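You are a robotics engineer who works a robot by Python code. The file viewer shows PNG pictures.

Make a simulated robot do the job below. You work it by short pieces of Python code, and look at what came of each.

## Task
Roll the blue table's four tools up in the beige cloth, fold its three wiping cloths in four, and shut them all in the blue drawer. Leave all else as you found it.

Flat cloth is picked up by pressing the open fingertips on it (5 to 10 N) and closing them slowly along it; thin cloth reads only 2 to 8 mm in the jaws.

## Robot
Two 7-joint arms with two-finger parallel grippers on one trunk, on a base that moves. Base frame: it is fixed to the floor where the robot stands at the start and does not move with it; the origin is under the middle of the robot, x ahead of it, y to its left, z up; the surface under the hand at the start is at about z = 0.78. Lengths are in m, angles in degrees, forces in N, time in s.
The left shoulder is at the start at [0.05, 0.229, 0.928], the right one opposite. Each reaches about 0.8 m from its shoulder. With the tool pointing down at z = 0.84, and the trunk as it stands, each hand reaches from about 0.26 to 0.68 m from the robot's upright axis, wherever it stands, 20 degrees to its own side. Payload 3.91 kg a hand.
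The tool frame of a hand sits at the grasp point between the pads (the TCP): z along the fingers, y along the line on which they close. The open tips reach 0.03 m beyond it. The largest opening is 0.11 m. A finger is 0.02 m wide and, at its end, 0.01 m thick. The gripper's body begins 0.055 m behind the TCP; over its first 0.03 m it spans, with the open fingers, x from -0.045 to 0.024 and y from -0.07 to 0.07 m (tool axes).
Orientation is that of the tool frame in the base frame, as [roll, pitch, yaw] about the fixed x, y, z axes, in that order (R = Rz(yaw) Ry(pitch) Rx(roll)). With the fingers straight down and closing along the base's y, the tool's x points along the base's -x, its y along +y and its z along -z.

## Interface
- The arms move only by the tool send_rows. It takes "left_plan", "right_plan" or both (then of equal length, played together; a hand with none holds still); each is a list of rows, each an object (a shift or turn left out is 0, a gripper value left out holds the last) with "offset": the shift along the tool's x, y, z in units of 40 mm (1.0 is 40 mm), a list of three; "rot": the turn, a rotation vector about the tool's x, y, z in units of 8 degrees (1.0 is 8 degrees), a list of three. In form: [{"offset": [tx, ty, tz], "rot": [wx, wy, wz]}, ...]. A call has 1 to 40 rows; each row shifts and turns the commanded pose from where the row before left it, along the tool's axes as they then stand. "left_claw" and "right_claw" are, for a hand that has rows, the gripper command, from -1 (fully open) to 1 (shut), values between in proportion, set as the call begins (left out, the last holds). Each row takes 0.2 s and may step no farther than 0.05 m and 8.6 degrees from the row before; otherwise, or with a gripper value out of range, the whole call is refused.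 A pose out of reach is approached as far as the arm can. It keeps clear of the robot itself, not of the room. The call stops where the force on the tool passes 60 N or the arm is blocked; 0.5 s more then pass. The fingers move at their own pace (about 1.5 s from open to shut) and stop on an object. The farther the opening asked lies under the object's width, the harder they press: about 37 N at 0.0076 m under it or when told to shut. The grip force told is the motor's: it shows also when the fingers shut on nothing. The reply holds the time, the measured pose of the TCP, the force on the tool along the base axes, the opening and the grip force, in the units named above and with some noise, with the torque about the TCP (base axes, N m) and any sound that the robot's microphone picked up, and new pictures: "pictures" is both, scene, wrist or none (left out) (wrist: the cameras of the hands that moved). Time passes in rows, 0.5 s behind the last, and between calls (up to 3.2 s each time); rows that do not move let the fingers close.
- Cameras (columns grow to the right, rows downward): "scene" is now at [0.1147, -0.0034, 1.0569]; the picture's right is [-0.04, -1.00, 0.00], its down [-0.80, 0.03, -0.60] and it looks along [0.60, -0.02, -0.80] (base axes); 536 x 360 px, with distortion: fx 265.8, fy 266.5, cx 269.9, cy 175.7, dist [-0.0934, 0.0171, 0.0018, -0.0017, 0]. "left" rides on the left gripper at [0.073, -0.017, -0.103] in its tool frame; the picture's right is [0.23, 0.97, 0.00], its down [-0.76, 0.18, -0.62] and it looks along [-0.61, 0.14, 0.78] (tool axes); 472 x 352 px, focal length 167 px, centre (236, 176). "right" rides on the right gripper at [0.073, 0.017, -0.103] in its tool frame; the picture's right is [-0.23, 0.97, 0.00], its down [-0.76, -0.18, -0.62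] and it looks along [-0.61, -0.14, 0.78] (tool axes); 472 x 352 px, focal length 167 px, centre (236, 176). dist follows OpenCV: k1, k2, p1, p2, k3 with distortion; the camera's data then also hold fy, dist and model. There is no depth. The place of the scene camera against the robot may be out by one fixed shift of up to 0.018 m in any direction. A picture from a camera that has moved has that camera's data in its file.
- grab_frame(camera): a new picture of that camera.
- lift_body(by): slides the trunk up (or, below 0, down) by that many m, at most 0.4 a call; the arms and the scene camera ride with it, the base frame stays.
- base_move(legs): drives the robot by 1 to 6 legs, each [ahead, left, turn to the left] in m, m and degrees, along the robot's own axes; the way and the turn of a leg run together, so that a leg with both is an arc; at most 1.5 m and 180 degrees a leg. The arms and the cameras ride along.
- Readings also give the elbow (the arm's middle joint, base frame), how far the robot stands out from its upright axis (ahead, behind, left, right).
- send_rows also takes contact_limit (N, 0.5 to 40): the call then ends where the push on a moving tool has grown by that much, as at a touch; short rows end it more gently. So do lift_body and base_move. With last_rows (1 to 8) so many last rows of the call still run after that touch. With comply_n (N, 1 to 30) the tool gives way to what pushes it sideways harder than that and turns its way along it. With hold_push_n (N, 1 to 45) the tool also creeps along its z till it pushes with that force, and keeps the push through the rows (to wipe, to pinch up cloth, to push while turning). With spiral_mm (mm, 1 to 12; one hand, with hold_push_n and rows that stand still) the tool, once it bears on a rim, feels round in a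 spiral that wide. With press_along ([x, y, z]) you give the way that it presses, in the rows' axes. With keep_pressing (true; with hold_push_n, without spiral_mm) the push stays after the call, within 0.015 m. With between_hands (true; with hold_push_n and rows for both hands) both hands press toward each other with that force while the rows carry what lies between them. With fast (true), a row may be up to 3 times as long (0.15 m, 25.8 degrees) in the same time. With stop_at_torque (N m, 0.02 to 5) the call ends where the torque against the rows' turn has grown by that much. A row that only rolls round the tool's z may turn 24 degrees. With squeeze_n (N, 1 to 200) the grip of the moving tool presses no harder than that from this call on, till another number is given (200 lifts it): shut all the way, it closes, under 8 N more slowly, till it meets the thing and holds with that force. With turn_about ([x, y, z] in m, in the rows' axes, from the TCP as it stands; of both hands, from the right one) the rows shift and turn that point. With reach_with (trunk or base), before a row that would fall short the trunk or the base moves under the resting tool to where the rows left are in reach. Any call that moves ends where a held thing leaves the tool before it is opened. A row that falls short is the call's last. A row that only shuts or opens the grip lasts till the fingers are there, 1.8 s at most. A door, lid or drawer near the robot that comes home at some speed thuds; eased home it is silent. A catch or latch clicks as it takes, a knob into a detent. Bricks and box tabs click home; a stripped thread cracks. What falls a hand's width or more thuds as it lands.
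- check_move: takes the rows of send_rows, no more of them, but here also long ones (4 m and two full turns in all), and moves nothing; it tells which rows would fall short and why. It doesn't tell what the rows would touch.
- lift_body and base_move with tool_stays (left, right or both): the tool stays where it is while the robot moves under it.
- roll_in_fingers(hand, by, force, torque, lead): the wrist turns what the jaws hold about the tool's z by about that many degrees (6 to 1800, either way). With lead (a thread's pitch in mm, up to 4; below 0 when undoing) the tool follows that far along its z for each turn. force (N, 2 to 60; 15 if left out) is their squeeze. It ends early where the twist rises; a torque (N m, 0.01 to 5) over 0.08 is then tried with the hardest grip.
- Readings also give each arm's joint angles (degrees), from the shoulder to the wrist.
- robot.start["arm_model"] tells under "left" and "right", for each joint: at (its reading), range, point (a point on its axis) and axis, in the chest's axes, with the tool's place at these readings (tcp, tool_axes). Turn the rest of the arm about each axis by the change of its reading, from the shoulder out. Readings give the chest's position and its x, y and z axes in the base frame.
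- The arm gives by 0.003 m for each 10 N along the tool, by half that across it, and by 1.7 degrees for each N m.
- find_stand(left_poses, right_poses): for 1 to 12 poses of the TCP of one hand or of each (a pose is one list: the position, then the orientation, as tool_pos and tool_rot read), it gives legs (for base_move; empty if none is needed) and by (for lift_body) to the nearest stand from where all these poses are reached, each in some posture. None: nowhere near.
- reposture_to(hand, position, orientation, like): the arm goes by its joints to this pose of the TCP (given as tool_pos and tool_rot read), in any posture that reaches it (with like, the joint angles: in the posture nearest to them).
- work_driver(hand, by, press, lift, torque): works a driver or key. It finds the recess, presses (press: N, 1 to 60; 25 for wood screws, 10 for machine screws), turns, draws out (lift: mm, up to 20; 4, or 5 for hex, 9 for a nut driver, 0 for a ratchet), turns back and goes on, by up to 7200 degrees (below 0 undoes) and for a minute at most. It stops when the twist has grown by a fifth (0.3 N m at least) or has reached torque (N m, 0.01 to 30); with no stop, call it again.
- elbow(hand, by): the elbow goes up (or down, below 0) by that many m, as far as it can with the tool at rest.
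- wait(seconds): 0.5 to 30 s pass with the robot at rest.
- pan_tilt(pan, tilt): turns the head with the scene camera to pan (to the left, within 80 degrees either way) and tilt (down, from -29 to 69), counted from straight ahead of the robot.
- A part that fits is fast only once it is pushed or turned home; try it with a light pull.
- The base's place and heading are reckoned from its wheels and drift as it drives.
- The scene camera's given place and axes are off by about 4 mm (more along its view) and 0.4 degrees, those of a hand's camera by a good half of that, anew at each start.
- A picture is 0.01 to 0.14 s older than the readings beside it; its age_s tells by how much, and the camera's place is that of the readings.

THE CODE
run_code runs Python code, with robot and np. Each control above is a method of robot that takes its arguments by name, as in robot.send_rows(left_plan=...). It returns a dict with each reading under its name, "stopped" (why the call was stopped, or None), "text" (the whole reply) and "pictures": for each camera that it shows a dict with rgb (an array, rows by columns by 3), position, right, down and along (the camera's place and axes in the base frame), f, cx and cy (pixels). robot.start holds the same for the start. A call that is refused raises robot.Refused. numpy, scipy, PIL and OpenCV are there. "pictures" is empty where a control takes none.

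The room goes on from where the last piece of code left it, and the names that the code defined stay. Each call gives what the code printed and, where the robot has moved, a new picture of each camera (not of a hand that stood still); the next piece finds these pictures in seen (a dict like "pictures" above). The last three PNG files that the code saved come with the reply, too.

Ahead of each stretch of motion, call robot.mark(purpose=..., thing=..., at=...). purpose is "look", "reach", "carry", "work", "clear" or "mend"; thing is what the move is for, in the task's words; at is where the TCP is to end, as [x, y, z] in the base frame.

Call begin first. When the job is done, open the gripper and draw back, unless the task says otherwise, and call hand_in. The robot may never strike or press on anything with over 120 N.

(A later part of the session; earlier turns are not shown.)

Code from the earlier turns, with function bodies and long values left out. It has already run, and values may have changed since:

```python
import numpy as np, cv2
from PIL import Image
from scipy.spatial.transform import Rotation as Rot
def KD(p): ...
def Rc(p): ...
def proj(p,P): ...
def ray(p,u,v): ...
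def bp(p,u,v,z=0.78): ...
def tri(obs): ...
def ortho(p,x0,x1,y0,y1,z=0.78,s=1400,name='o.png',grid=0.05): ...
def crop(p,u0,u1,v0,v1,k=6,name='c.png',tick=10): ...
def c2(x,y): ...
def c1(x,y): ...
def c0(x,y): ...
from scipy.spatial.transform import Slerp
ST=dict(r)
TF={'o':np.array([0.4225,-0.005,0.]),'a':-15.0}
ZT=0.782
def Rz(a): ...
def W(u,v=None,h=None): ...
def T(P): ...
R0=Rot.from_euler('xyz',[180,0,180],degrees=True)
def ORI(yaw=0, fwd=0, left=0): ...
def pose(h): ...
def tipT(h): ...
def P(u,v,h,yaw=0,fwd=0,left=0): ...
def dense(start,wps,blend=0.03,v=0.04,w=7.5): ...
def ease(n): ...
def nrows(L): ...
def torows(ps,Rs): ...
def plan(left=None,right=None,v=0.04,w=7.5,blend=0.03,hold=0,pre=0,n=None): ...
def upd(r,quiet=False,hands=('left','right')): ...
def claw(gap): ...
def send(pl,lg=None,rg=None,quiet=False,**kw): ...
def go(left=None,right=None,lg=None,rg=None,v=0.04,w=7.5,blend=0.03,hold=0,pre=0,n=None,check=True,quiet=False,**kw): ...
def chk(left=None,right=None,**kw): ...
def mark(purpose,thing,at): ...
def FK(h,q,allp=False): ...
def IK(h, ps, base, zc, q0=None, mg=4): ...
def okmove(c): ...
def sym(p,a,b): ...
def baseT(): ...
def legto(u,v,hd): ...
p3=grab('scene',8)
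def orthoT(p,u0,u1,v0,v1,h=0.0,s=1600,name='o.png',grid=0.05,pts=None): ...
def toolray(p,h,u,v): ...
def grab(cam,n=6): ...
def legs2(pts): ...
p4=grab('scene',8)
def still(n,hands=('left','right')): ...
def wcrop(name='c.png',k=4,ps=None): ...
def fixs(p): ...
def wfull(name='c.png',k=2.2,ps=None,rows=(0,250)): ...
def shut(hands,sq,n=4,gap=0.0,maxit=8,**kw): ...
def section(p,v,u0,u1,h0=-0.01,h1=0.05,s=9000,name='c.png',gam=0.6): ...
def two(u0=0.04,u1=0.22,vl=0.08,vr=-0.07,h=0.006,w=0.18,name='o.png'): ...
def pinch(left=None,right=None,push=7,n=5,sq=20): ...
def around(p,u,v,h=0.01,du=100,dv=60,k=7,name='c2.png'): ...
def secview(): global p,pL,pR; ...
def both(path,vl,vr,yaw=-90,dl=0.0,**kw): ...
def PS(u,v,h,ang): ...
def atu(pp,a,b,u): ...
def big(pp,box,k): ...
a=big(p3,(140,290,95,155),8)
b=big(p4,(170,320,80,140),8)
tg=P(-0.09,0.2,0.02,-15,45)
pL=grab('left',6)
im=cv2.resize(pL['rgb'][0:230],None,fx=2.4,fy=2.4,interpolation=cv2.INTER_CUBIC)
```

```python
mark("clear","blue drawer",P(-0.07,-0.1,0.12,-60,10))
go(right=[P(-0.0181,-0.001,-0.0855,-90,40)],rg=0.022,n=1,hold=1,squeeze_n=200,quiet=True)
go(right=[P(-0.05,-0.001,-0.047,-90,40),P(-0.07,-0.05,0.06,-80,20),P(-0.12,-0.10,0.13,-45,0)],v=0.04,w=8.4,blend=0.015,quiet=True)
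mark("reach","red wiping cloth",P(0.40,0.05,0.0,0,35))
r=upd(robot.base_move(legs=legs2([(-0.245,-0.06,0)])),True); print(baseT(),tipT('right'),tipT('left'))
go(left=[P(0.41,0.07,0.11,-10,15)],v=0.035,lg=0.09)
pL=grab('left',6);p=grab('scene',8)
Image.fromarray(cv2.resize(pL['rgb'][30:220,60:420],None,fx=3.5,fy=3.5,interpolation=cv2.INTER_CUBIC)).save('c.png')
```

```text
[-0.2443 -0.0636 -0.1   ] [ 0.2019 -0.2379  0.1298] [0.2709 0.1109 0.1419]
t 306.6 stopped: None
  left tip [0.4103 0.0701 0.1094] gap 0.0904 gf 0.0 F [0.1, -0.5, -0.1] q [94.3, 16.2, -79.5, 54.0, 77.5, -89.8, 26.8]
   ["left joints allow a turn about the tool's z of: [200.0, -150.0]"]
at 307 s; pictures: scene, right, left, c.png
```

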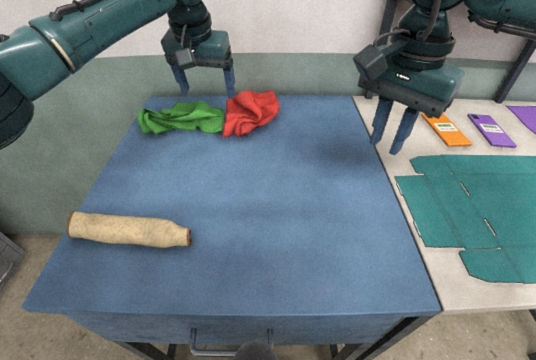

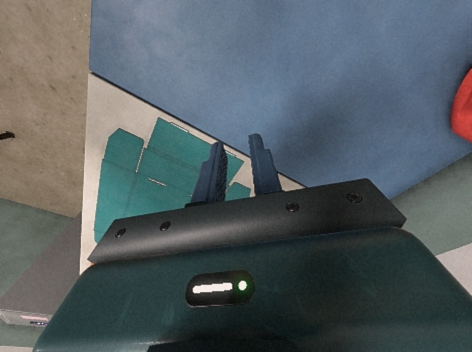

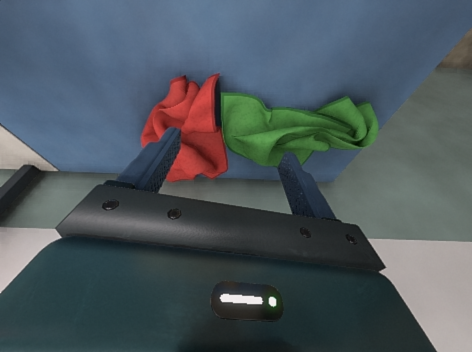

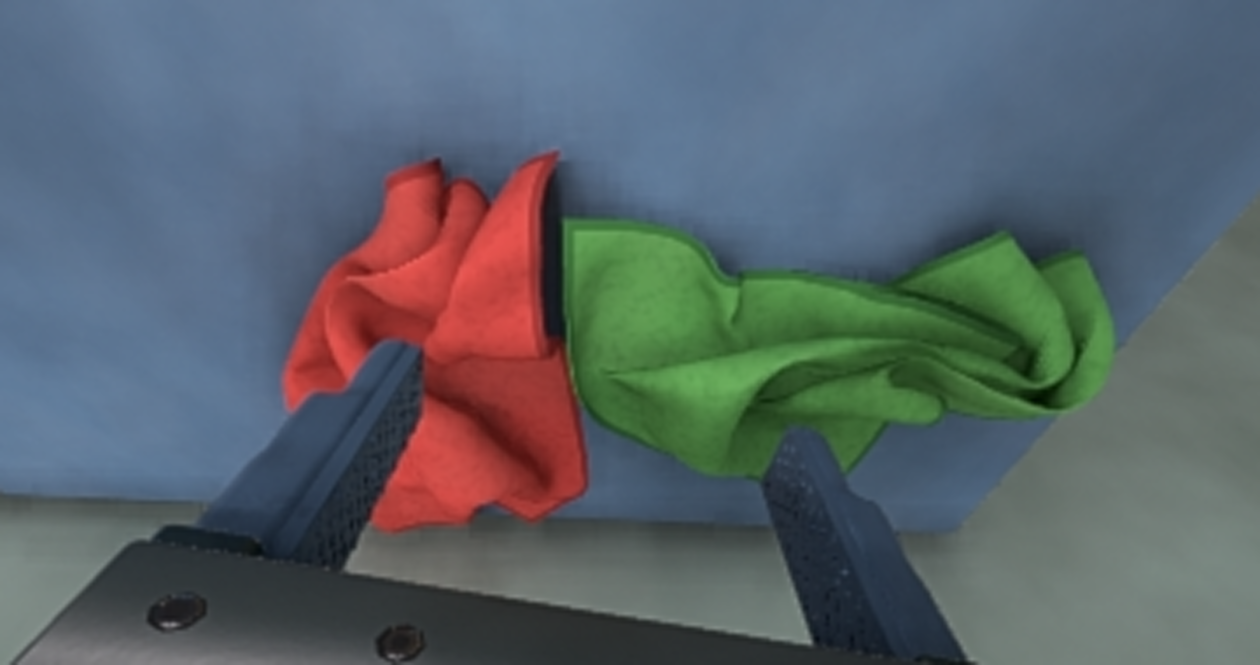

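```python
around(p,0.47,0.05,0.02,du=45,dv=30,k=12,name='c.png')
def lines(pa,uv,pb,hs=(0,0.01,0.02,0.03,0.04,0.05)):
    for h in hs:
        X=bp(pa,*uv,ZT+h); print(h,T(X)[:2],proj(pb,X)[0].round(1))
ps=fixs(p)
lines(pL,(60+550/3.5-.5,30+358/3.5-.5),ps); print(); lines(pL,(60+557/3.5-.5,30+152/3.5-.5),ps,(0,0.01,0.02)); print(); lines(pL,(60+564/3.5-.5,30+218/3.5-.5),ps,(0,0.01))
```

```text
0 [0.4807 0.0404] [230.7 117.5]
0.01 [0.4726 0.0416] [229.5 115.9]
0.02 [0.4645 0.0428] [228.2 114.2]
0.03 [0.4563 0.044 ] [226.9 112.5]
0.04 [0.4482 0.0451] [225.6 110.7]
0.05 [0.4401 0.0463] [224.2 108.8]

0 [0.3929 0.0464] [224. 138.]
0.01 [0.3889 0.0473] [222.9 135.6]
0.02 [0.3848 0.0482] [221.8 133.1]

0 [0.4154 0.0483] [224.4 132.3]
0.01 [0.4103 0.0491] [223.3 130.2]
at 307 s; pictures: c.png
```

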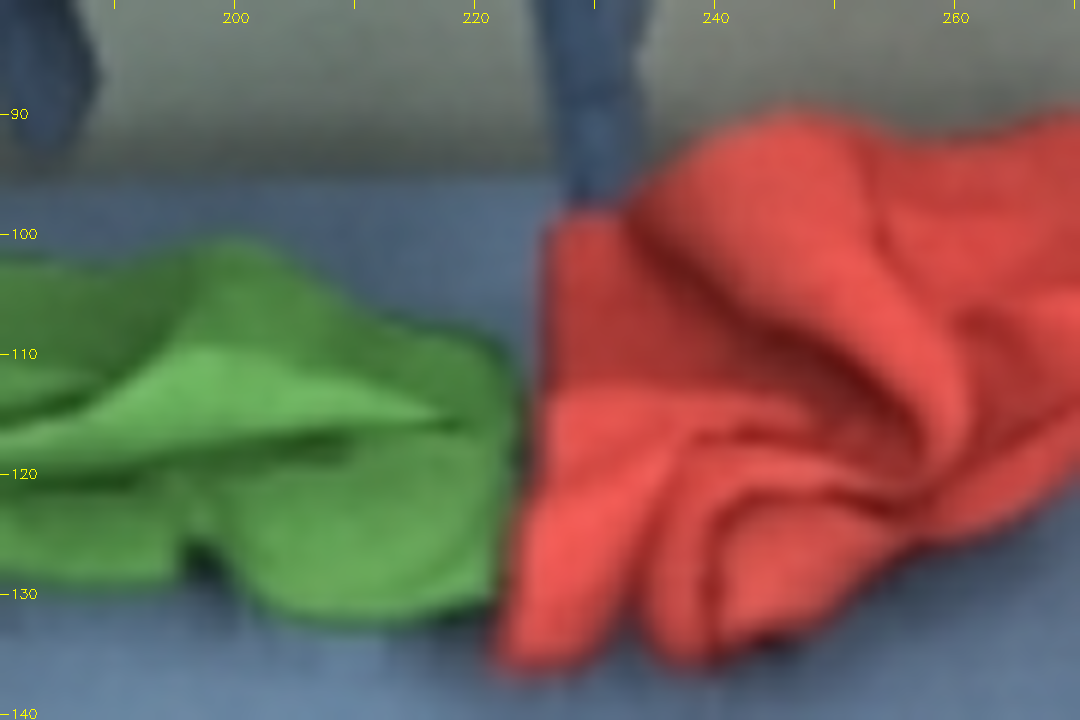

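```python
go(left=[P(0.385,0.038,0.04,0,20)],v=0.025,lg=0.05,quiet=True)
pL=grab('left',6)
Image.fromarray(cv2.resize(pL['rgb'][60:210,130:340],None,fx=5,fy=5,interpolation=cv2.INTER_CUBIC)).save('c.png')
```

```text
at 308 s; pictures: scene, left, c.png
```

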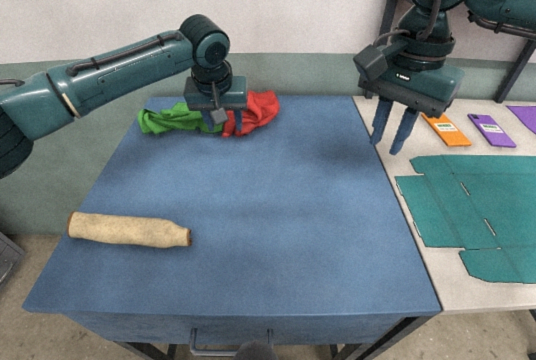

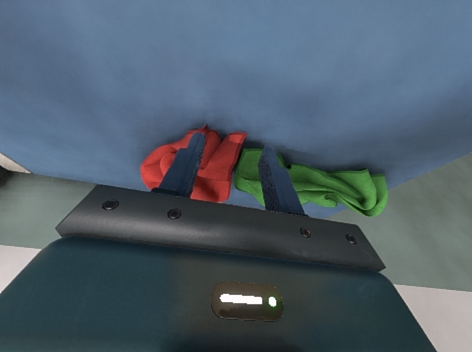

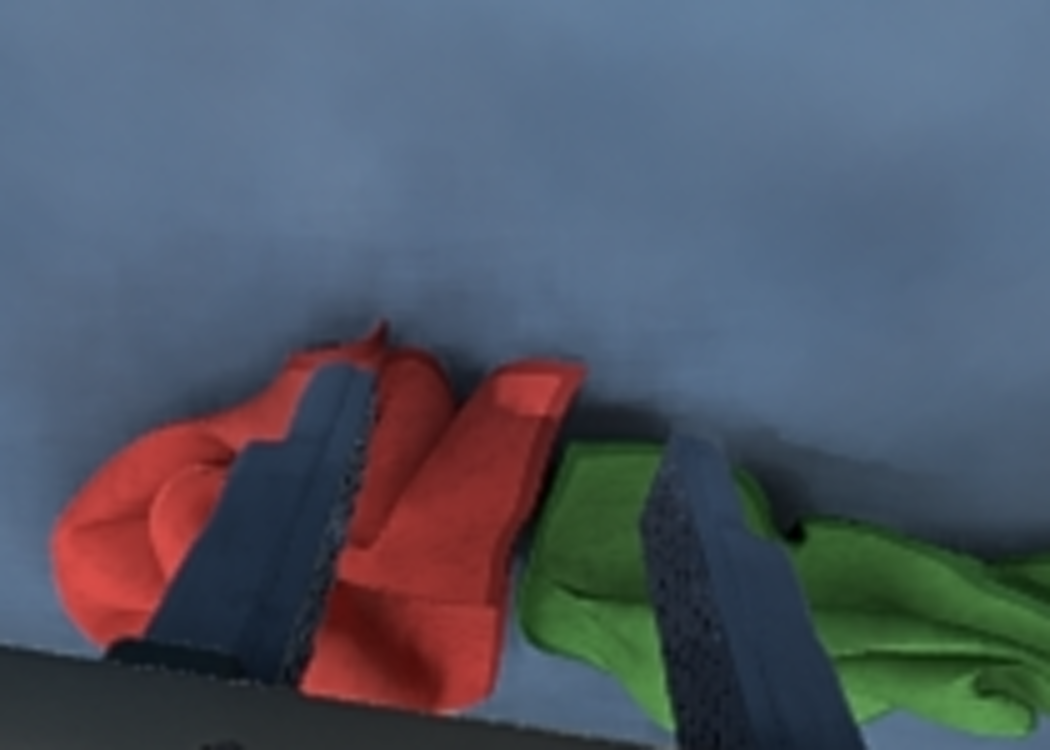

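```python
print(T(bp(pL,130+585/5-.5,60+368/5-.5,ZT+0.008)),T(bp(pL,130+495/5-.5,60+368/5-.5,ZT+0.008)))
go(left=[P(0.396,0.04,0.025,0,18)],lg=0.022,v=0.015,n=2,quiet=True)
pinch(left=[P(0.399,0.04,0.005,0,18)],push=5)
mark("carry","red wiping cloth",P(0.25,-0.05,0.3,0))
go(left=[P(0.40,0.038,0.06,0,18),P(0.40,0.02,0.20,0,15)],v=0.025,blend=0.01)
```

```text
[0.3917 0.0483 0.008 ] [0.397  0.0301 0.008 ]
shut [('left', 0.0022, 8.7, array([0.4004, 0.0388, 0.0038]), [-0.2, -1.1, 5.9])]
t 317.0 stopped: None
  left tip [0.4001 0.0205 0.1964] gap 0.0018 gf 17.7 F [0.3, -0.6, -0.3] q [102.7, 5.8, -76.1, 43.2, 77.9, -97.8, 36.4]
   ["left joints allow a turn about the tool's z of: [200.0, -140.0]"]
at 317 s; pictures: scene, left
```

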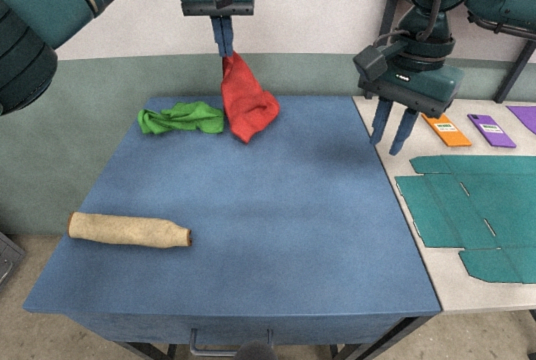

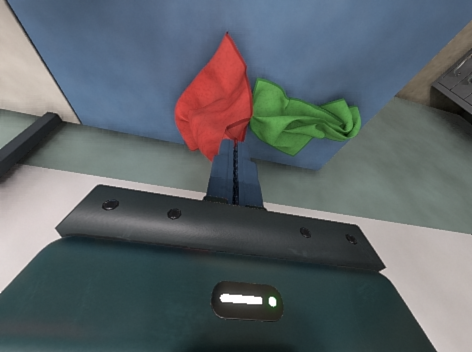

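```python
go(left=[P(0.38,-0.01,0.32,-5,35),P(0.27,-0.06,0.42,-10,50)],v=0.03,blend=0.02)
r=upd(robot.pan_tilt(pan=0,tilt=35),True)
p=grab('scene',6); Image.fromarray(cv2.resize(p['rgb'][0:300,130:430],None,fx=3,fy=3,interpolation=cv2.INTER_CUBIC)).save('c.png')
```

```text
t 319.9 stopped: None
  left tip [ 0.2709 -0.0594  0.4206] gap 0.0018 gf 18.2 F [1.0, -1.3, -0.6] q [124.9, 9.5, -71.2, 78.9, 72.3, -102.4, 54.9]
   ["left joints allow a turn about the tool's z of: [230.0, -120.0]"]
at 324 s; pictures: scene, left, c.png
```

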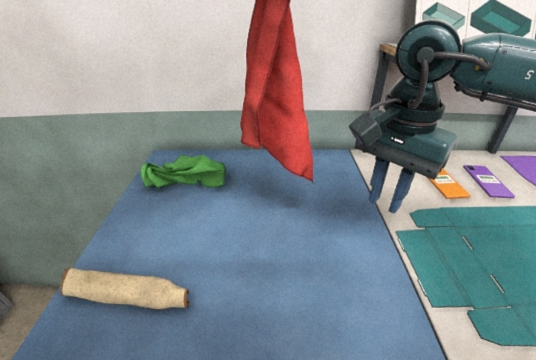

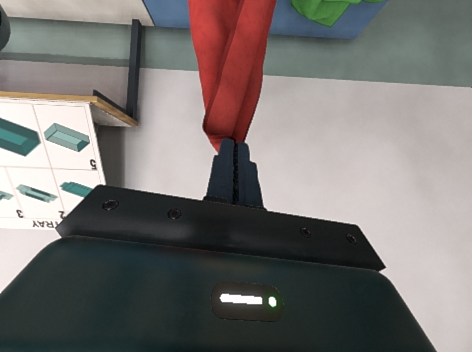

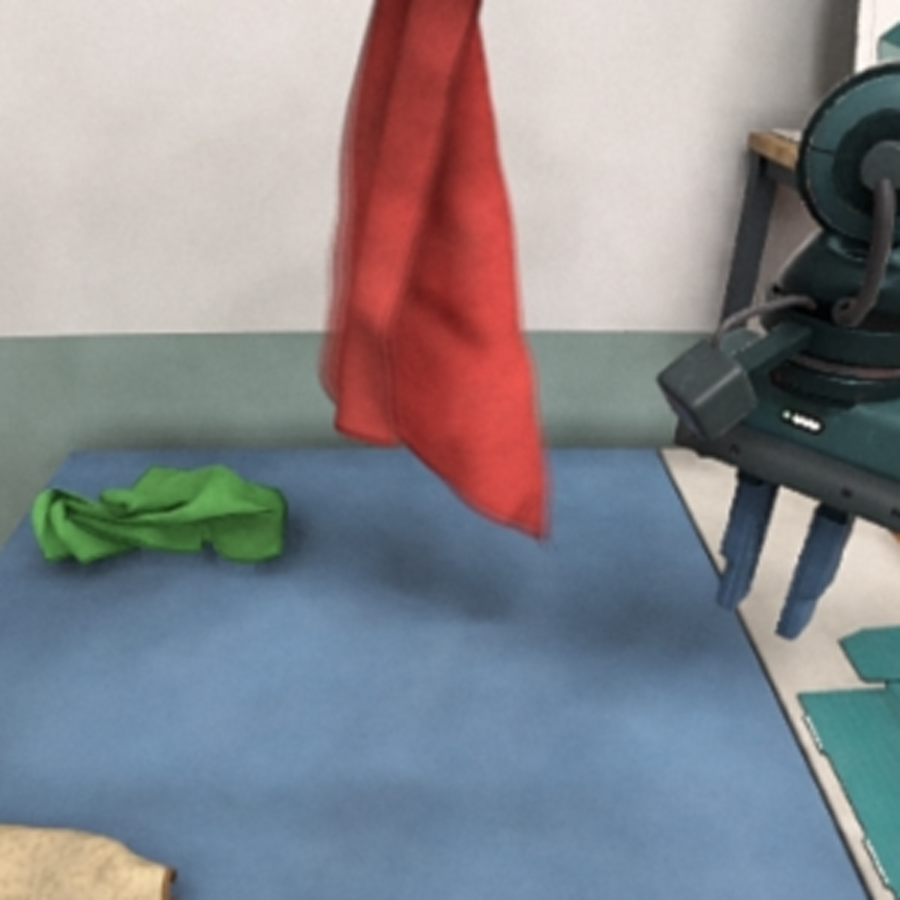

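```python
tg=P(0.22,-0.24,0.20,60,0,0)
def OR2(az,el,roll=0):
    # fingers point along azimuth az (0=+u, 90=+v), el degrees below level; roll 0: camera below/behind (as for a forward lean), 180: camera above
    return Rz(TF['a'])*Rz(az)*Rot.from_euler('y',-(90-el),degrees=True)*R0*Rot.from_euler('z',roll,degrees=True)
def P2(u,v,h,az,el,roll=0):
    R=OR2(az,el,roll); return (W(u,v,h)-R.apply([0,0,.03]),R)
for roll in (180,90,-90,0):
    tg=P2(0.21,-0.20,0.20,60,30,roll); print(roll,IK('right',tg,baseT(),ST['chest position'][2]))
print(ST['right_joint angles'])
p=grab('scene',10); crop(p,225,330,20,195,7,'c.png')
```

```text
180 (array([105.,  73., -91., 123., -67.,  39., -14.]), 0.0)
90 (array([  98.,   73.,  -84.,  123.,  -69.,   41., -103.]), 0.0)
-90 (array([ 122.,   72., -111.,  123.,  -61.,   34.,   72.]), 0.0)
0 (array([  91.,   70.,  -75.,  130.,  -90.,   43., -168.]), 44.7)
[112.3, 42.4, -97.9, 102.0, -72.3, 93.6, -76.2]
at 324 s; pictures: c.png
```

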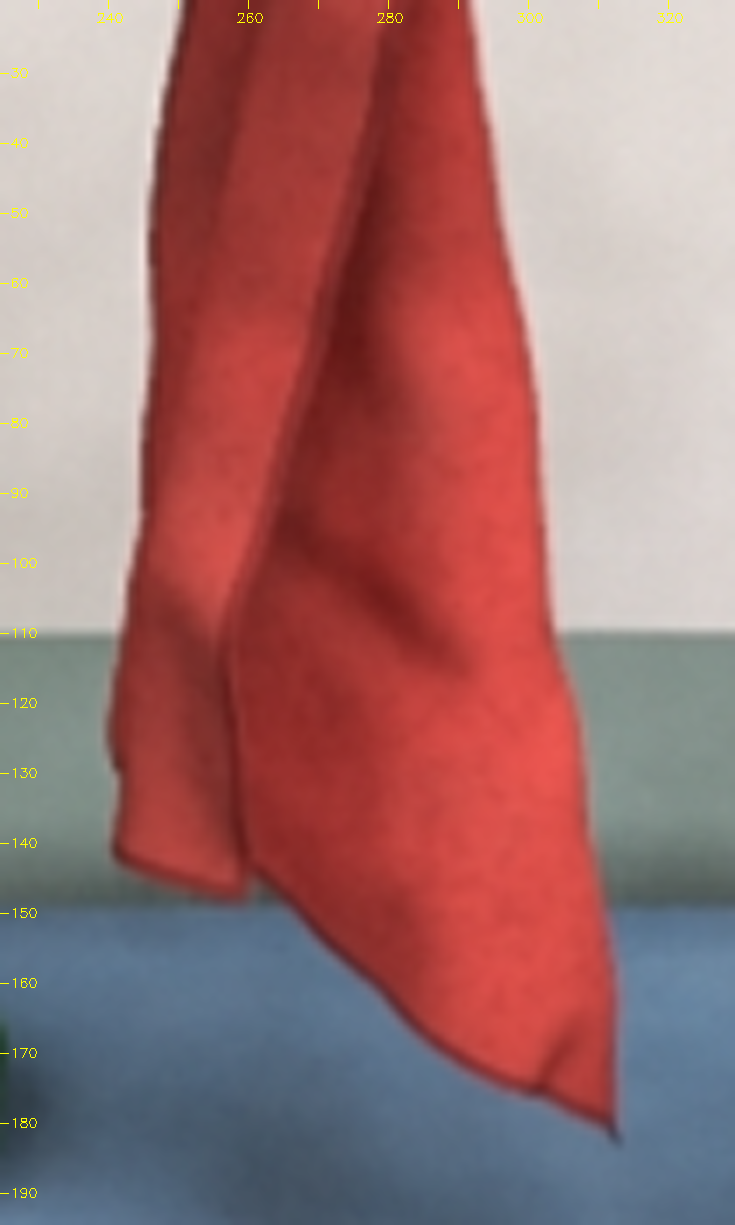

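```python
ps=fixs(p)
for u in (0.21,0.24,0.27): print(u,atu(ps,259.5,147.5,u),atu(ps,312,181,u))
mark("reach","red wiping cloth",W(0.24,-0.05,0.16))
tg=P2(0.19,-0.15,0.17,70,20,180)
go(right=[P(0.18,-0.24,0.15,-75,5,15),tg],rg=0.04,v=0.03,blend=0.015)
pR=grab('right',6); p=grab('scene',8); ps=fixs(p)
Image.fromarray(cv2.resize(pR['rgb'][0:220,100:400],None,fx=4,fy=4,interpolation=cv2.INTER_CUBIC)).save('c.png')
for u in (0.21,0.225,0.24,0.255,0.27): print(u,(proj(pR,W(*atu(ps,259.5,147.5,u)))[0]-[100,0])*4)
```

```text
0.21 [ 0.21   -0.0481  0.2222] [ 0.21   -0.1231  0.1673]
0.24 [ 0.24   -0.0466  0.2057] [ 0.24   -0.1289  0.1454]
0.27 [ 0.27   -0.0452  0.1891] [ 0.27   -0.1347  0.1236]
t 327.2 stopped: None
  right tip [ 0.1897 -0.1497  0.1698] gap 0.04 gf 0.0 F [-0.6, 0.1, 0.1] q [92.0, 70.8, -90.1, 125.4, -54.0, 25.7, -37.3]
   ["right joints allow a turn about the tool's z of: [270.0, -140.0]"]
0.21 [405.7901 158.7012]
0.225 [469.7192 172.1067]
0.24 [527.8939 184.3055]
0.255 [581.0577 195.4536]
0.27 [629.8313 205.6811]
at 327 s; pictures: scene, right, c.png
```

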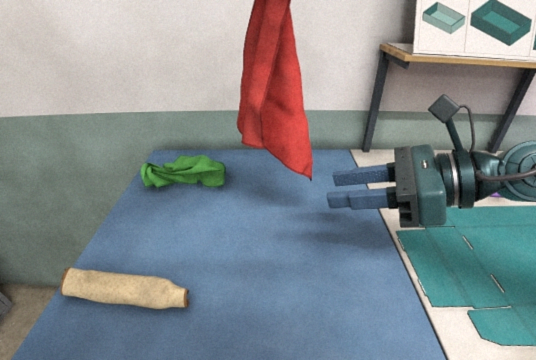

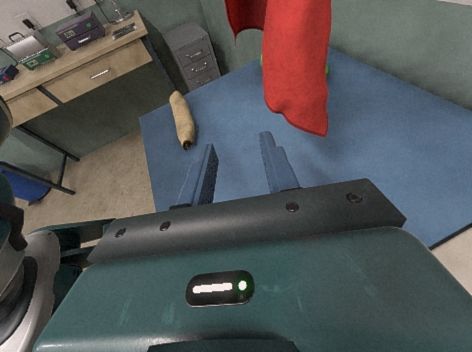

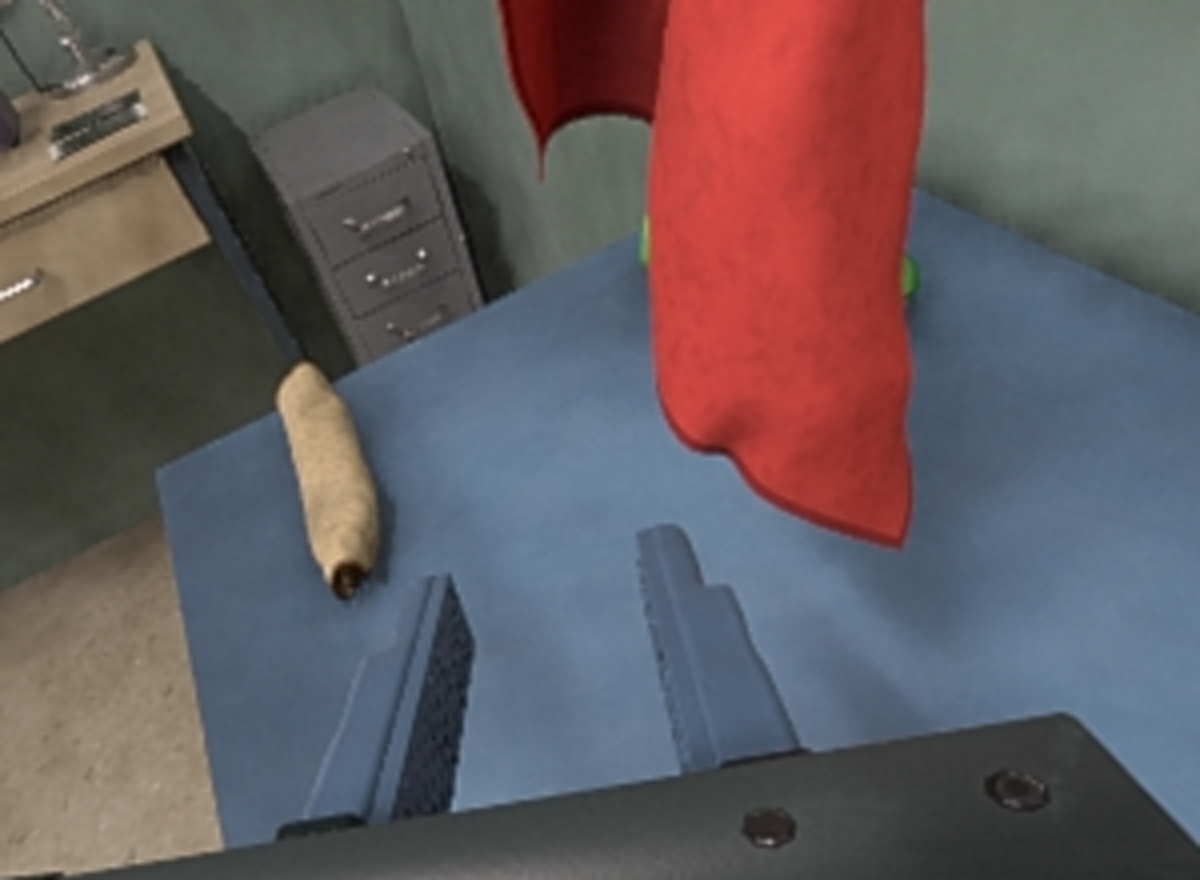

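```python
X,e=tri([(ps,259.3,147.5),(pR,100+541/4-.5,181/4-.5)]); c=T(X); print(c,e)
d=np.array([np.cos(np.radians(62)),np.sin(np.radians(62)),0])
g=c+np.array([-0.002,0,0.011])
go(right=[P2(*(g-0.06*d),62,8,180),P2(*(g-0.025*d),62,8,180)],rg=0.026,v=0.02,blend=0.008,quiet=True)
pR=grab('right',5); p=grab('scene',5)
def sbs(items,name='c.png',k=5):
    ims=[]
    for pp,X,du,dv in items:
        a,b=proj(pp,X)[0].astype(int); H,Wd=pp['rgb'].shape[:2]; a=int(np.clip(a,du,Wd-du)); b=int(np.clip(b,dv,H-dv))
        im=cv2.resize(pp['rgb'][b-dv:b+dv,a-du:a+du],None,fx=k,fy=k,interpolation=cv2.INTER_CUBIC); im=(255*(im/255.)**0.8).astype(np.uint8)
        for u in range((a-du)//10*10+10,a+du,10):
            cc=int((u-a+du+.5)*k); cv2.line(im,(cc,0),(cc,7),(255,255,0),1)
            if u%20==0: cv2.putText(im,str(u),(cc-12,19),0,0.4,(255,255,0),1)
        for v in range((b-dv)//10*10+10,b+dv,10):
            rr=int((v-b+dv+.5)*k); cv2.line(im,(0,rr),(7,rr),(255,255,0),1); cv2.putText(im,str(v),(9,rr+4),0,0.4,(255,255,0),1)
        ims.append(im)
    Image.fromarray(np.hstack(ims)).save(name)
sbs([(pR,X,55,50),(p,X,55,50)])
```

```text
[ 0.2432 -0.0461  0.2042] [np.float64(0.0007800510449142247), np.float64(0.0007800510449142313)]
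at 329 s; pictures: scene, right, c.png
```

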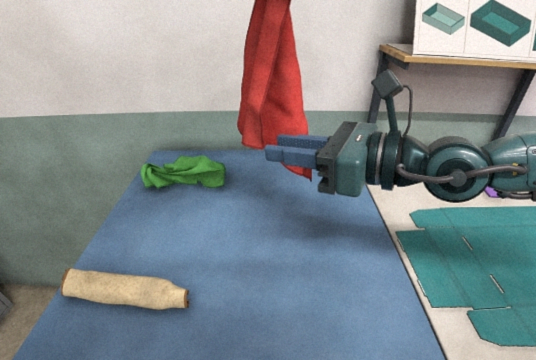

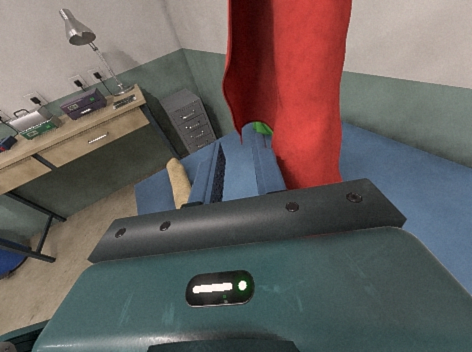

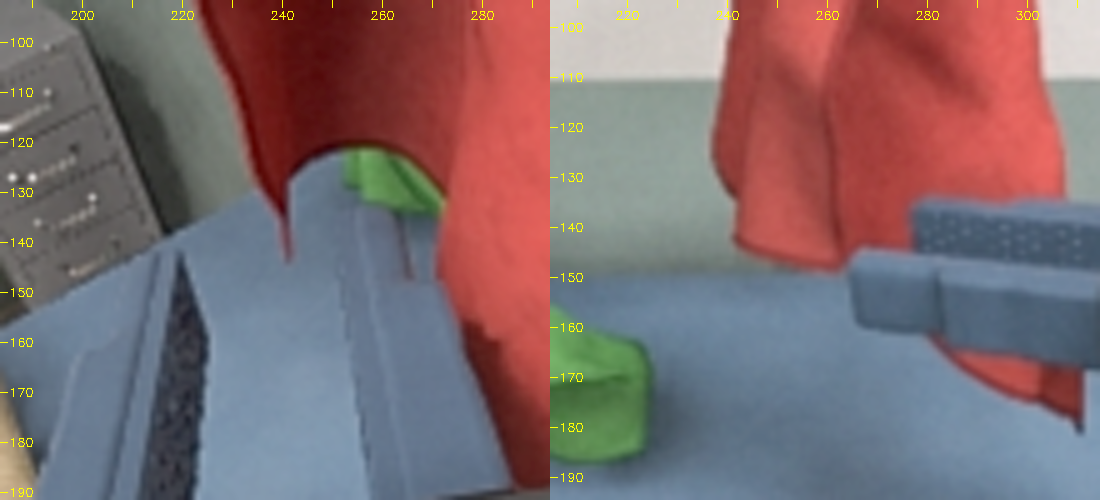

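```python
X,e=tri([(fixs(p),261,148.5),(pR,241,144)]); c=T(X); print(c,e)
g=c+np.array([-0.0015,0.0008,0.010])
go(right=[P2(*(g+0.019*d),62,8,180)],v=0.015,quiet=True)
shut(['right'],25,n=2)
pR=grab('right',4); p=grab('scene',4); sbs([(pR,X,55,50),(p,X,55,50)],k=4)
```

```text
[ 0.2434 -0.0486  0.2035] [np.float64(0.0002339571143963706), np.float64(0.00023395711439632192)]
shut [('right', 0.0022, 22.5, array([ 0.2506, -0.0303,  0.2135]), [-0.6, 0.2, 0.0])]
at 332 s; pictures: scene, right, c.png
```

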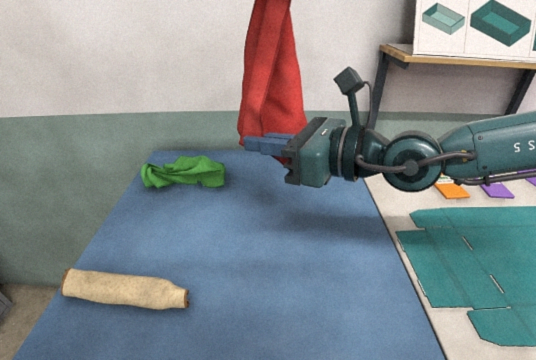

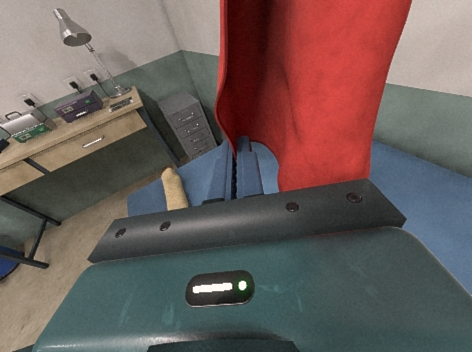

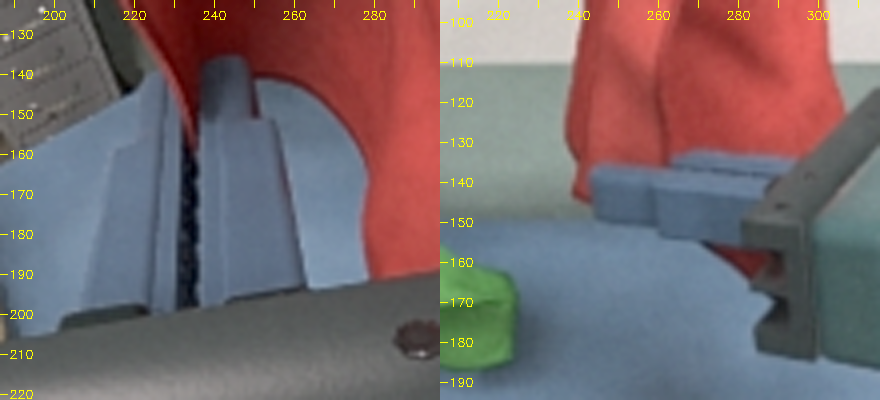

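```python
def swing(cT,sep,Rl,Rr,n=5,shrink=0.012):
    pl_,Rl0=pose('left');pr_,Rr0=pose('right'); tl=pl_+Rl0.apply([0,0,.03]); tr=pr_+Rr0.apply([0,0,.03])
    c0=(tl+tr)/2; d0=tl-tr; L0=np.linalg.norm(d0); d0/=L0; c1=W(*cT); d1=Rz(TF['a']).apply([0,1.,0])
    ax=np.cross(d0,d1); ang=np.arctan2(np.linalg.norm(ax),d0@d1); ax/=np.linalg.norm(ax); wl=[];wr=[]
    for t in np.arange(1,n+1)/n:
        dd=Rot.from_rotvec(ax*ang*t).apply(d0); L=L0+(sep-L0)*t-shrink*np.sin(np.pi*t); c=c0+(c1-c0)*t
        A=Slerp([0,1],Rot.concatenate([Rl0,Rl]))(t);B=Slerp([0,1],Rot.concatenate([Rr0,Rr]))(t)
        wl.append((c+dd*L/2-A.apply([0,0,.03]),A)); wr.append((c-dd*L/2-B.apply([0,0,.03]),B))
    return wl,wr
def sync(fn_l,fn_r,v=0.03,w=7.0,**kw):
    # rows for both hands at equal waypoint fractions (keeps their distance)
    Ls=[pose('left')]+fn_l; Rs=[pose('right')]+fn_r
    seg=[max(max(np.linalg.norm(X[i+1][0]-X[i][0])/v,np.degrees((X[i][1].inv()*X[i+1][1]).magnitude())/w) for X in (Ls,Rs))+1e-6 for i in range(len(fn_l))]
    s=np.r_[0,np.cumsum(seg)]; n=nrows(s[-1]); t=np.clip(ease(n)*s[-1],0,s[-1]); pl={}
    for h,X in (('left',Ls),('right',Rs)):
        pp=np.array([x[0] for x in X]); pl[h+'_plan']=torows(np.stack([np.interp(t,s,pp[:,j]) for j in range(3)],1),Slerp(s,Rot.concatenate([x[1] for x in X]))(t))
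    c=robot.check_move(**{k:x[:40] for k,x in pl.items()})
    if not okmove(c): raise RuntimeError(c['text'])
    return send(pl,**kw)
mark("work","red wiping cloth",P(0.17,-0.22,0.27,-90))
wl,wr=swing((0.17,-0.125,0.27),0.19,ORI(-90,10),ORI(-90,10),n=8)
sync(wl,wr)
p=grab('scene',5); crop(p,170,440,30,260,4,'c.png')
```

```text
t 335.8 stopped: None
  left tip [ 0.1705 -0.0301  0.2698] gap 0.0018 gf 18.0 F [0.2, -0.5, -0.2] q [123.0, 18.7, -84.0, 91.1, 112.6, -102.3, -13.9]
  right tip [ 0.1695 -0.2206  0.271 ] gap 0.0022 gf 22.8 F [-0.9, -0.2, -0.4] q [149.9, 35.4, -118.8, 101.6, -51.4, 87.3, -34.8]
   ["left joints allow a turn about the tool's z of: [160.0, -220.0]", "right joints allow a turn about the tool's z of: [220.0, -150.0]"]
at 338 s; pictures: scene, right, left, c.png
```

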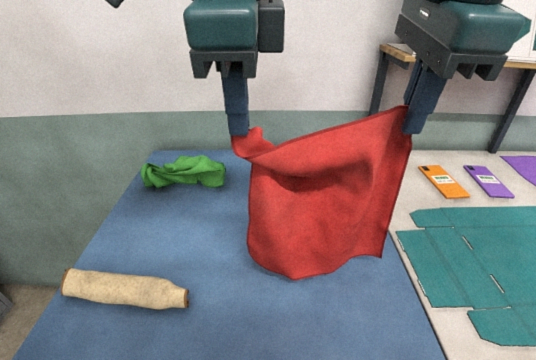

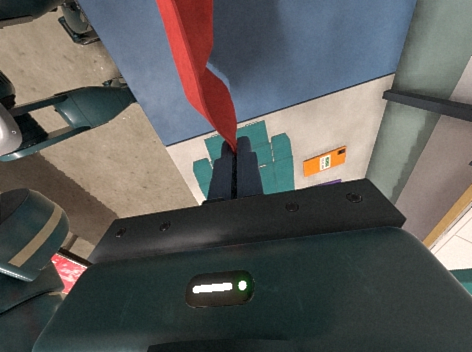

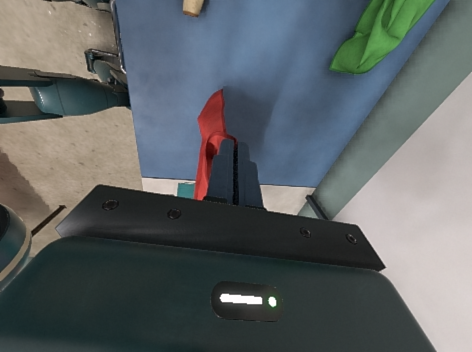

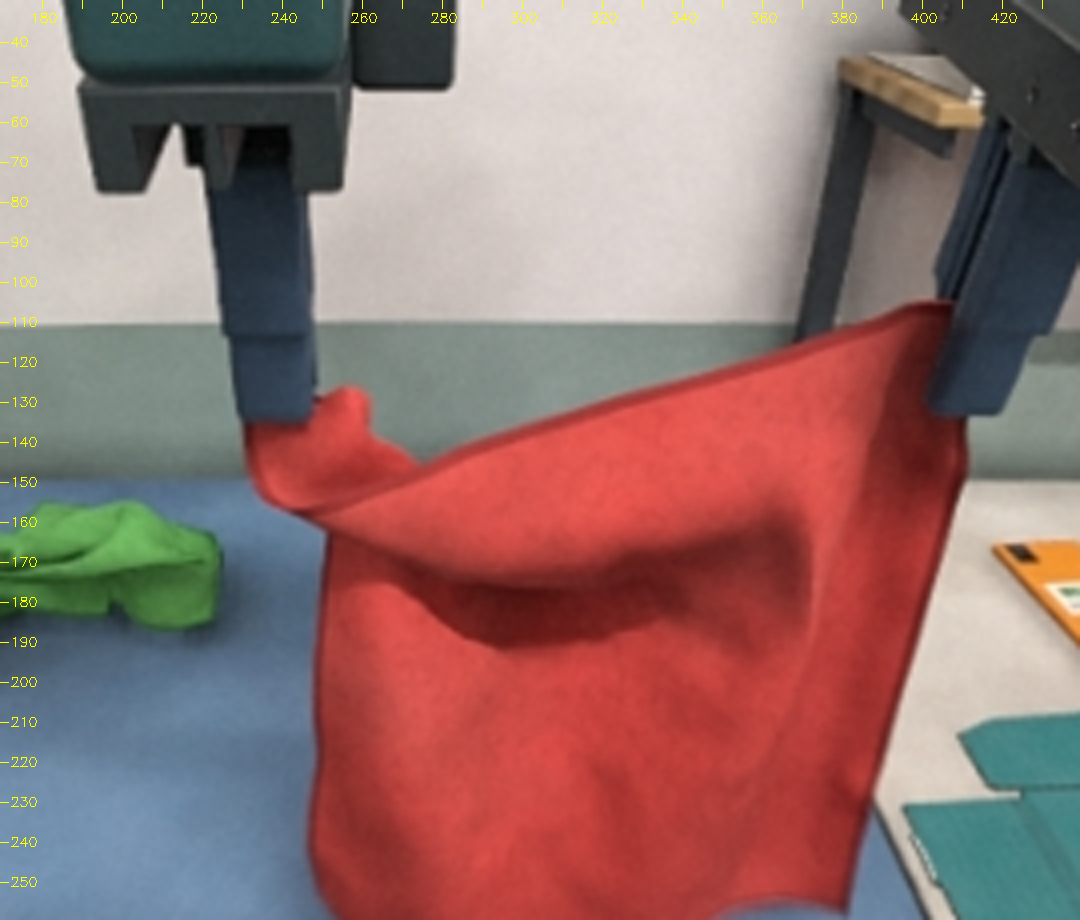

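```python
go(left=[P(0.17,-0.028,0.27,-30,10,-15),P(0.17,-0.024,0.272,30,10,-30),P(0.17,-0.018,0.275,85,10,-35)],w=8.4,blend=0.0)
p=grab('scene',5); crop(p,170,440,60,300,3,'c.png')
```

```text
t 343.5 stopped: None
  left tip [ 0.1702 -0.0177  0.275 ] gap 0.0018 gf 17.7 F [0.7, -0.8, 0.1] q [131.9, 43.1, -100.5, 106.8, 131.1, -63.1, 147.4]
   ["left joints allow a turn about the tool's z of: [330.0, -50.0]"]
at 344 s; pictures: scene, left, c.png
```

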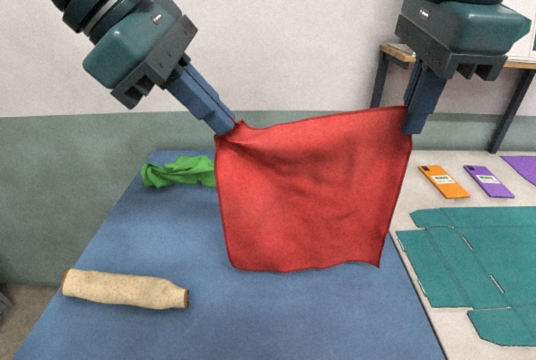

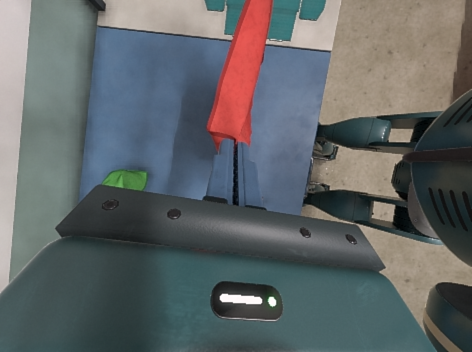

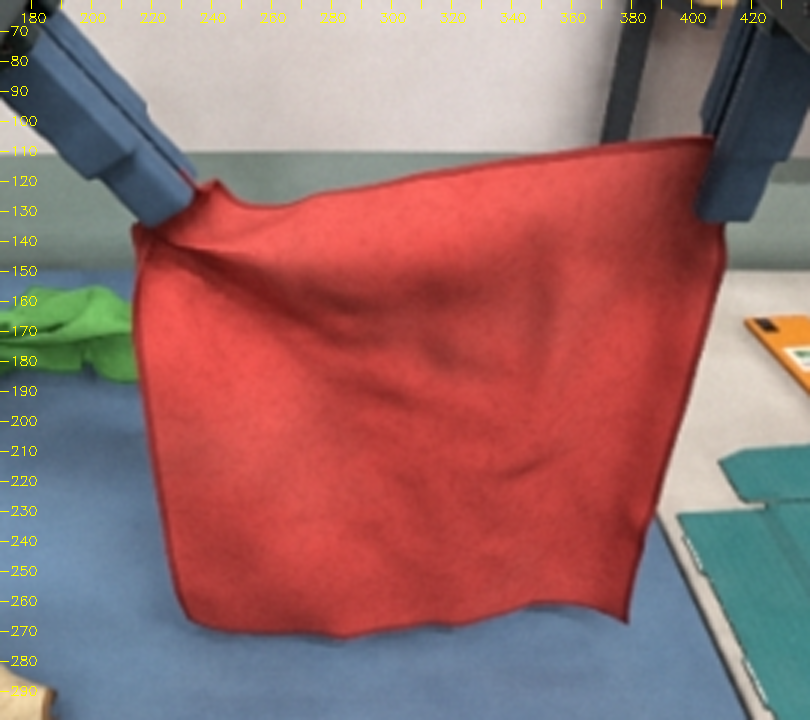

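```python
ps=fixs(p); print(atu(ps,378.5,267,0.18),atu(ps,233,267,0.18),atu(ps,300,270,0.18))
def LR(path,vl,vr,lo=(85,-35),ro=(-90,0),dhl=0.005,dul=0.0,**kw):
    return sync([P(u+dul,vl,h+dhl,lo[0],f,lo[1]) for u,h,f in path],[P(u,vr,h,ro[0],f,ro[1]) for u,h,f in path],**kw)
mark("work","red wiping cloth",P(0.21,-0.225,0.10,-90))
LR([(0.12,0.255,5),(0.07,0.235,0),(0.06,0.222,-3)],-0.016,-0.224,v=0.015)
p=grab('scene',3); r=robot.wait(seconds=0.5)
LR([(0.085,0.195,-6),(0.13,0.155,-10),(0.18,0.115,-10),(0.215,0.095,-8)],-0.016,-0.224,v=0.014)
r=upd(robot.pan_tilt(pan=-6,tilt=48),True)
p=grab('scene',6); ps=fixs(p); orthoT(ps,0.0,0.32,-0.3,0.06,h=0.002,s=2500,grid=0.02);
```

```text
[ 0.18   -0.2529  0.0037] [0.18   0.0015 0.0066] [ 0.18   -0.1145 -0.0016]
t 346.2 stopped: None
  left tip [ 0.0601 -0.0163  0.2269] gap 0.0018 gf 17.8 F [0.5, -0.4, 0.2] q [131.9, 49.8, -99.9, 124.5, 138.4, -61.2, 155.2]
  right tip [ 0.0598 -0.2244  0.2215] gap 0.0022 gf 22.3 F [-0.7, 0.2, 0.0] q [148.4, 44.2, -113.6, 119.6, -43.2, 90.5, -23.8]
   ["left joints allow a turn about the tool's z of: [350.0, -40.0]", "right joints allow a turn about the tool's z of: [210.0, -170.0]"]
t 351.0 stopped: None
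  left tip [ 0.2144 -0.0155  0.0996] gap 0.0018 gf 17.7 F [0.4, -0.2, 0.3] q [107.7, 37.5, -106.7, 94.8, 133.5, -61.5, 130.0]
  right tip [ 0.215  -0.2238  0.095 ] gap 0.0022 gf 22.0 F [-0.9, 0.1, -0.1] q [122.9, 31.3, -122.7, 92.7, -55.9, 81.5, -41.2]
   ["left joints allow a turn about the tool's z of: [310.0, -60.0]", "right joints allow a turn about the tool's z of: [220.0, -140.0]"]
at 352 s; pictures: scene, right, left, o.png
```

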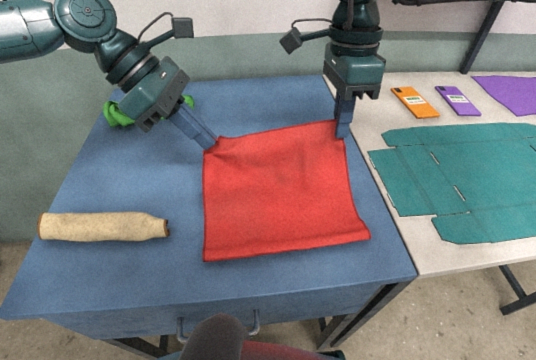

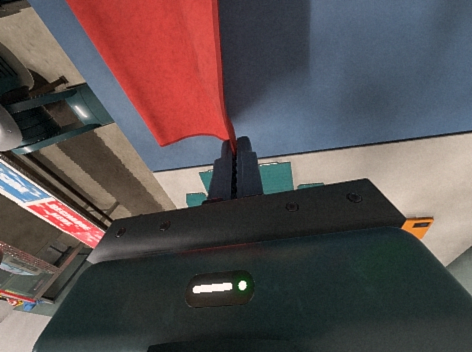

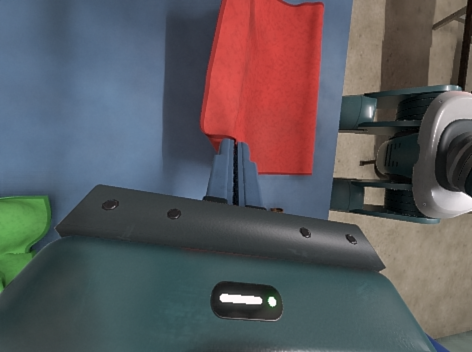

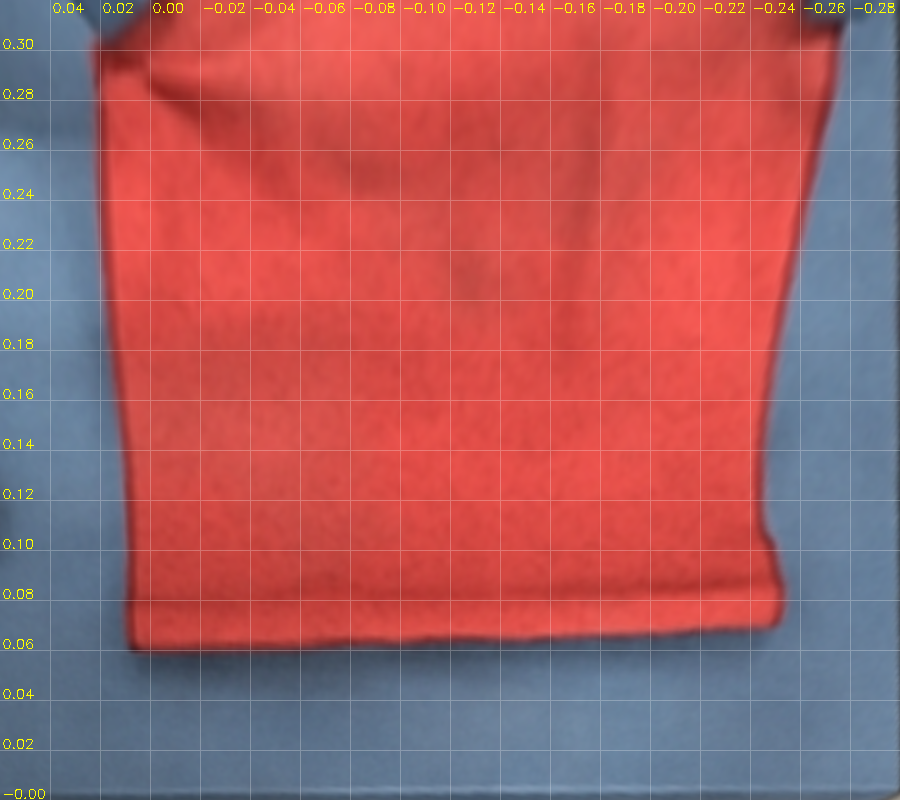

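```python
mark("mend","red wiping cloth",P(0.07,-0.224,0.29,-90))
LR([(0.17,0.17,-5),(0.10,0.255,0),(0.065,0.295,3)],-0.014,-0.224,v=0.022)
pR=grab('right',4); pL=grab('left',4); p=grab('scene',4)
```

```text
t 355.6 stopped: None
  left tip [ 0.0649 -0.0138  0.2998] gap 0.0018 gf 17.6 F [0.4, -0.4, 0.1] q [139.1, 47.9, -95.1, 117.0, 141.9, -68.5, 156.9]
  right tip [ 0.0647 -0.2238  0.2952] gap 0.0022 gf 23.1 F [-0.6, -0.3, 0.2] q [154.7, 41.9, -109.7, 110.7, -40.3, 98.0, -25.6]
   ["left joints allow a turn about the tool's z of: [360.0, -30.0]", "right joints allow a turn about the tool's z of: [200.0, -160.0]"]
at 357 s; pictures: scene, right, left
```

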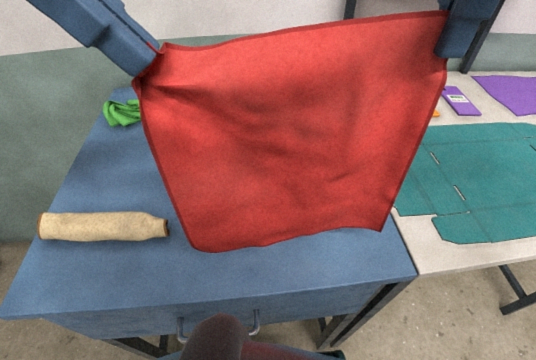

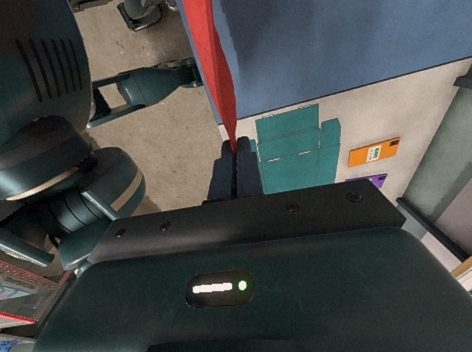

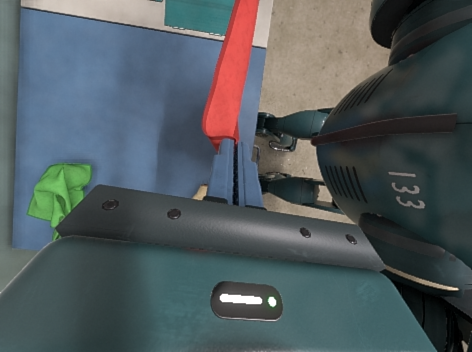

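```python
ps=fixs(p); print(atu(ps,382,231,0.07),atu(ps,192,247,0.07),atu(ps,280,242,0.07))
r=upd(robot.base_move(legs=[[-0.085,-0.02,0]]),True); print(baseT(),tipT('left'),tipT('right'))
mark("work","red wiping cloth",P(0.24,-0.224,0.10,-90))
LR([(-0.022,0.26,0),(-0.018,0.222,-4)],-0.014,-0.224,v=0.02,quiet=True)
LR([(0.02,0.21,-8),(0.08,0.18,-10),(0.16,0.135,-10),(0.24,0.10,-8)],-0.014,-0.224,v=0.018)
p=grab('scene',6); ps=fixs(p); orthoT(ps,0.0,0.26,-0.3,0.06,h=0.002,s=2200,grid=0.02);
```

```text
[ 0.07   -0.2643  0.0202] [0.07   0.0187 0.0285] [ 0.07   -0.1069  0.0197]
[-0.3297 -0.0782  0.1   ] [-0.0209 -0.0342  0.2999] [-0.0213 -0.2438  0.2955]
t 365.2 stopped: None
  left tip [ 0.2395 -0.0151  0.1044] gap 0.0018 gf 18.3 F [0.4, -0.2, 0.2] q [101.4, 24.5, -103.3, 58.9, 137.9, -76.9, 113.2]
  right tip [ 0.2397 -0.2236  0.1001] gap 0.0022 gf 22.4 F [-0.7, 0.1, 0.1] q [111.7, 13.9, -120.3, 53.6, -54.2, 90.9, -58.2]
   ["left joints allow a turn about the tool's z of: [290.0, -70.0]", "right joints allow a turn about the tool's z of: [240.0, -110.0]"]
at 365 s; pictures: scene, right, left, o.png
```

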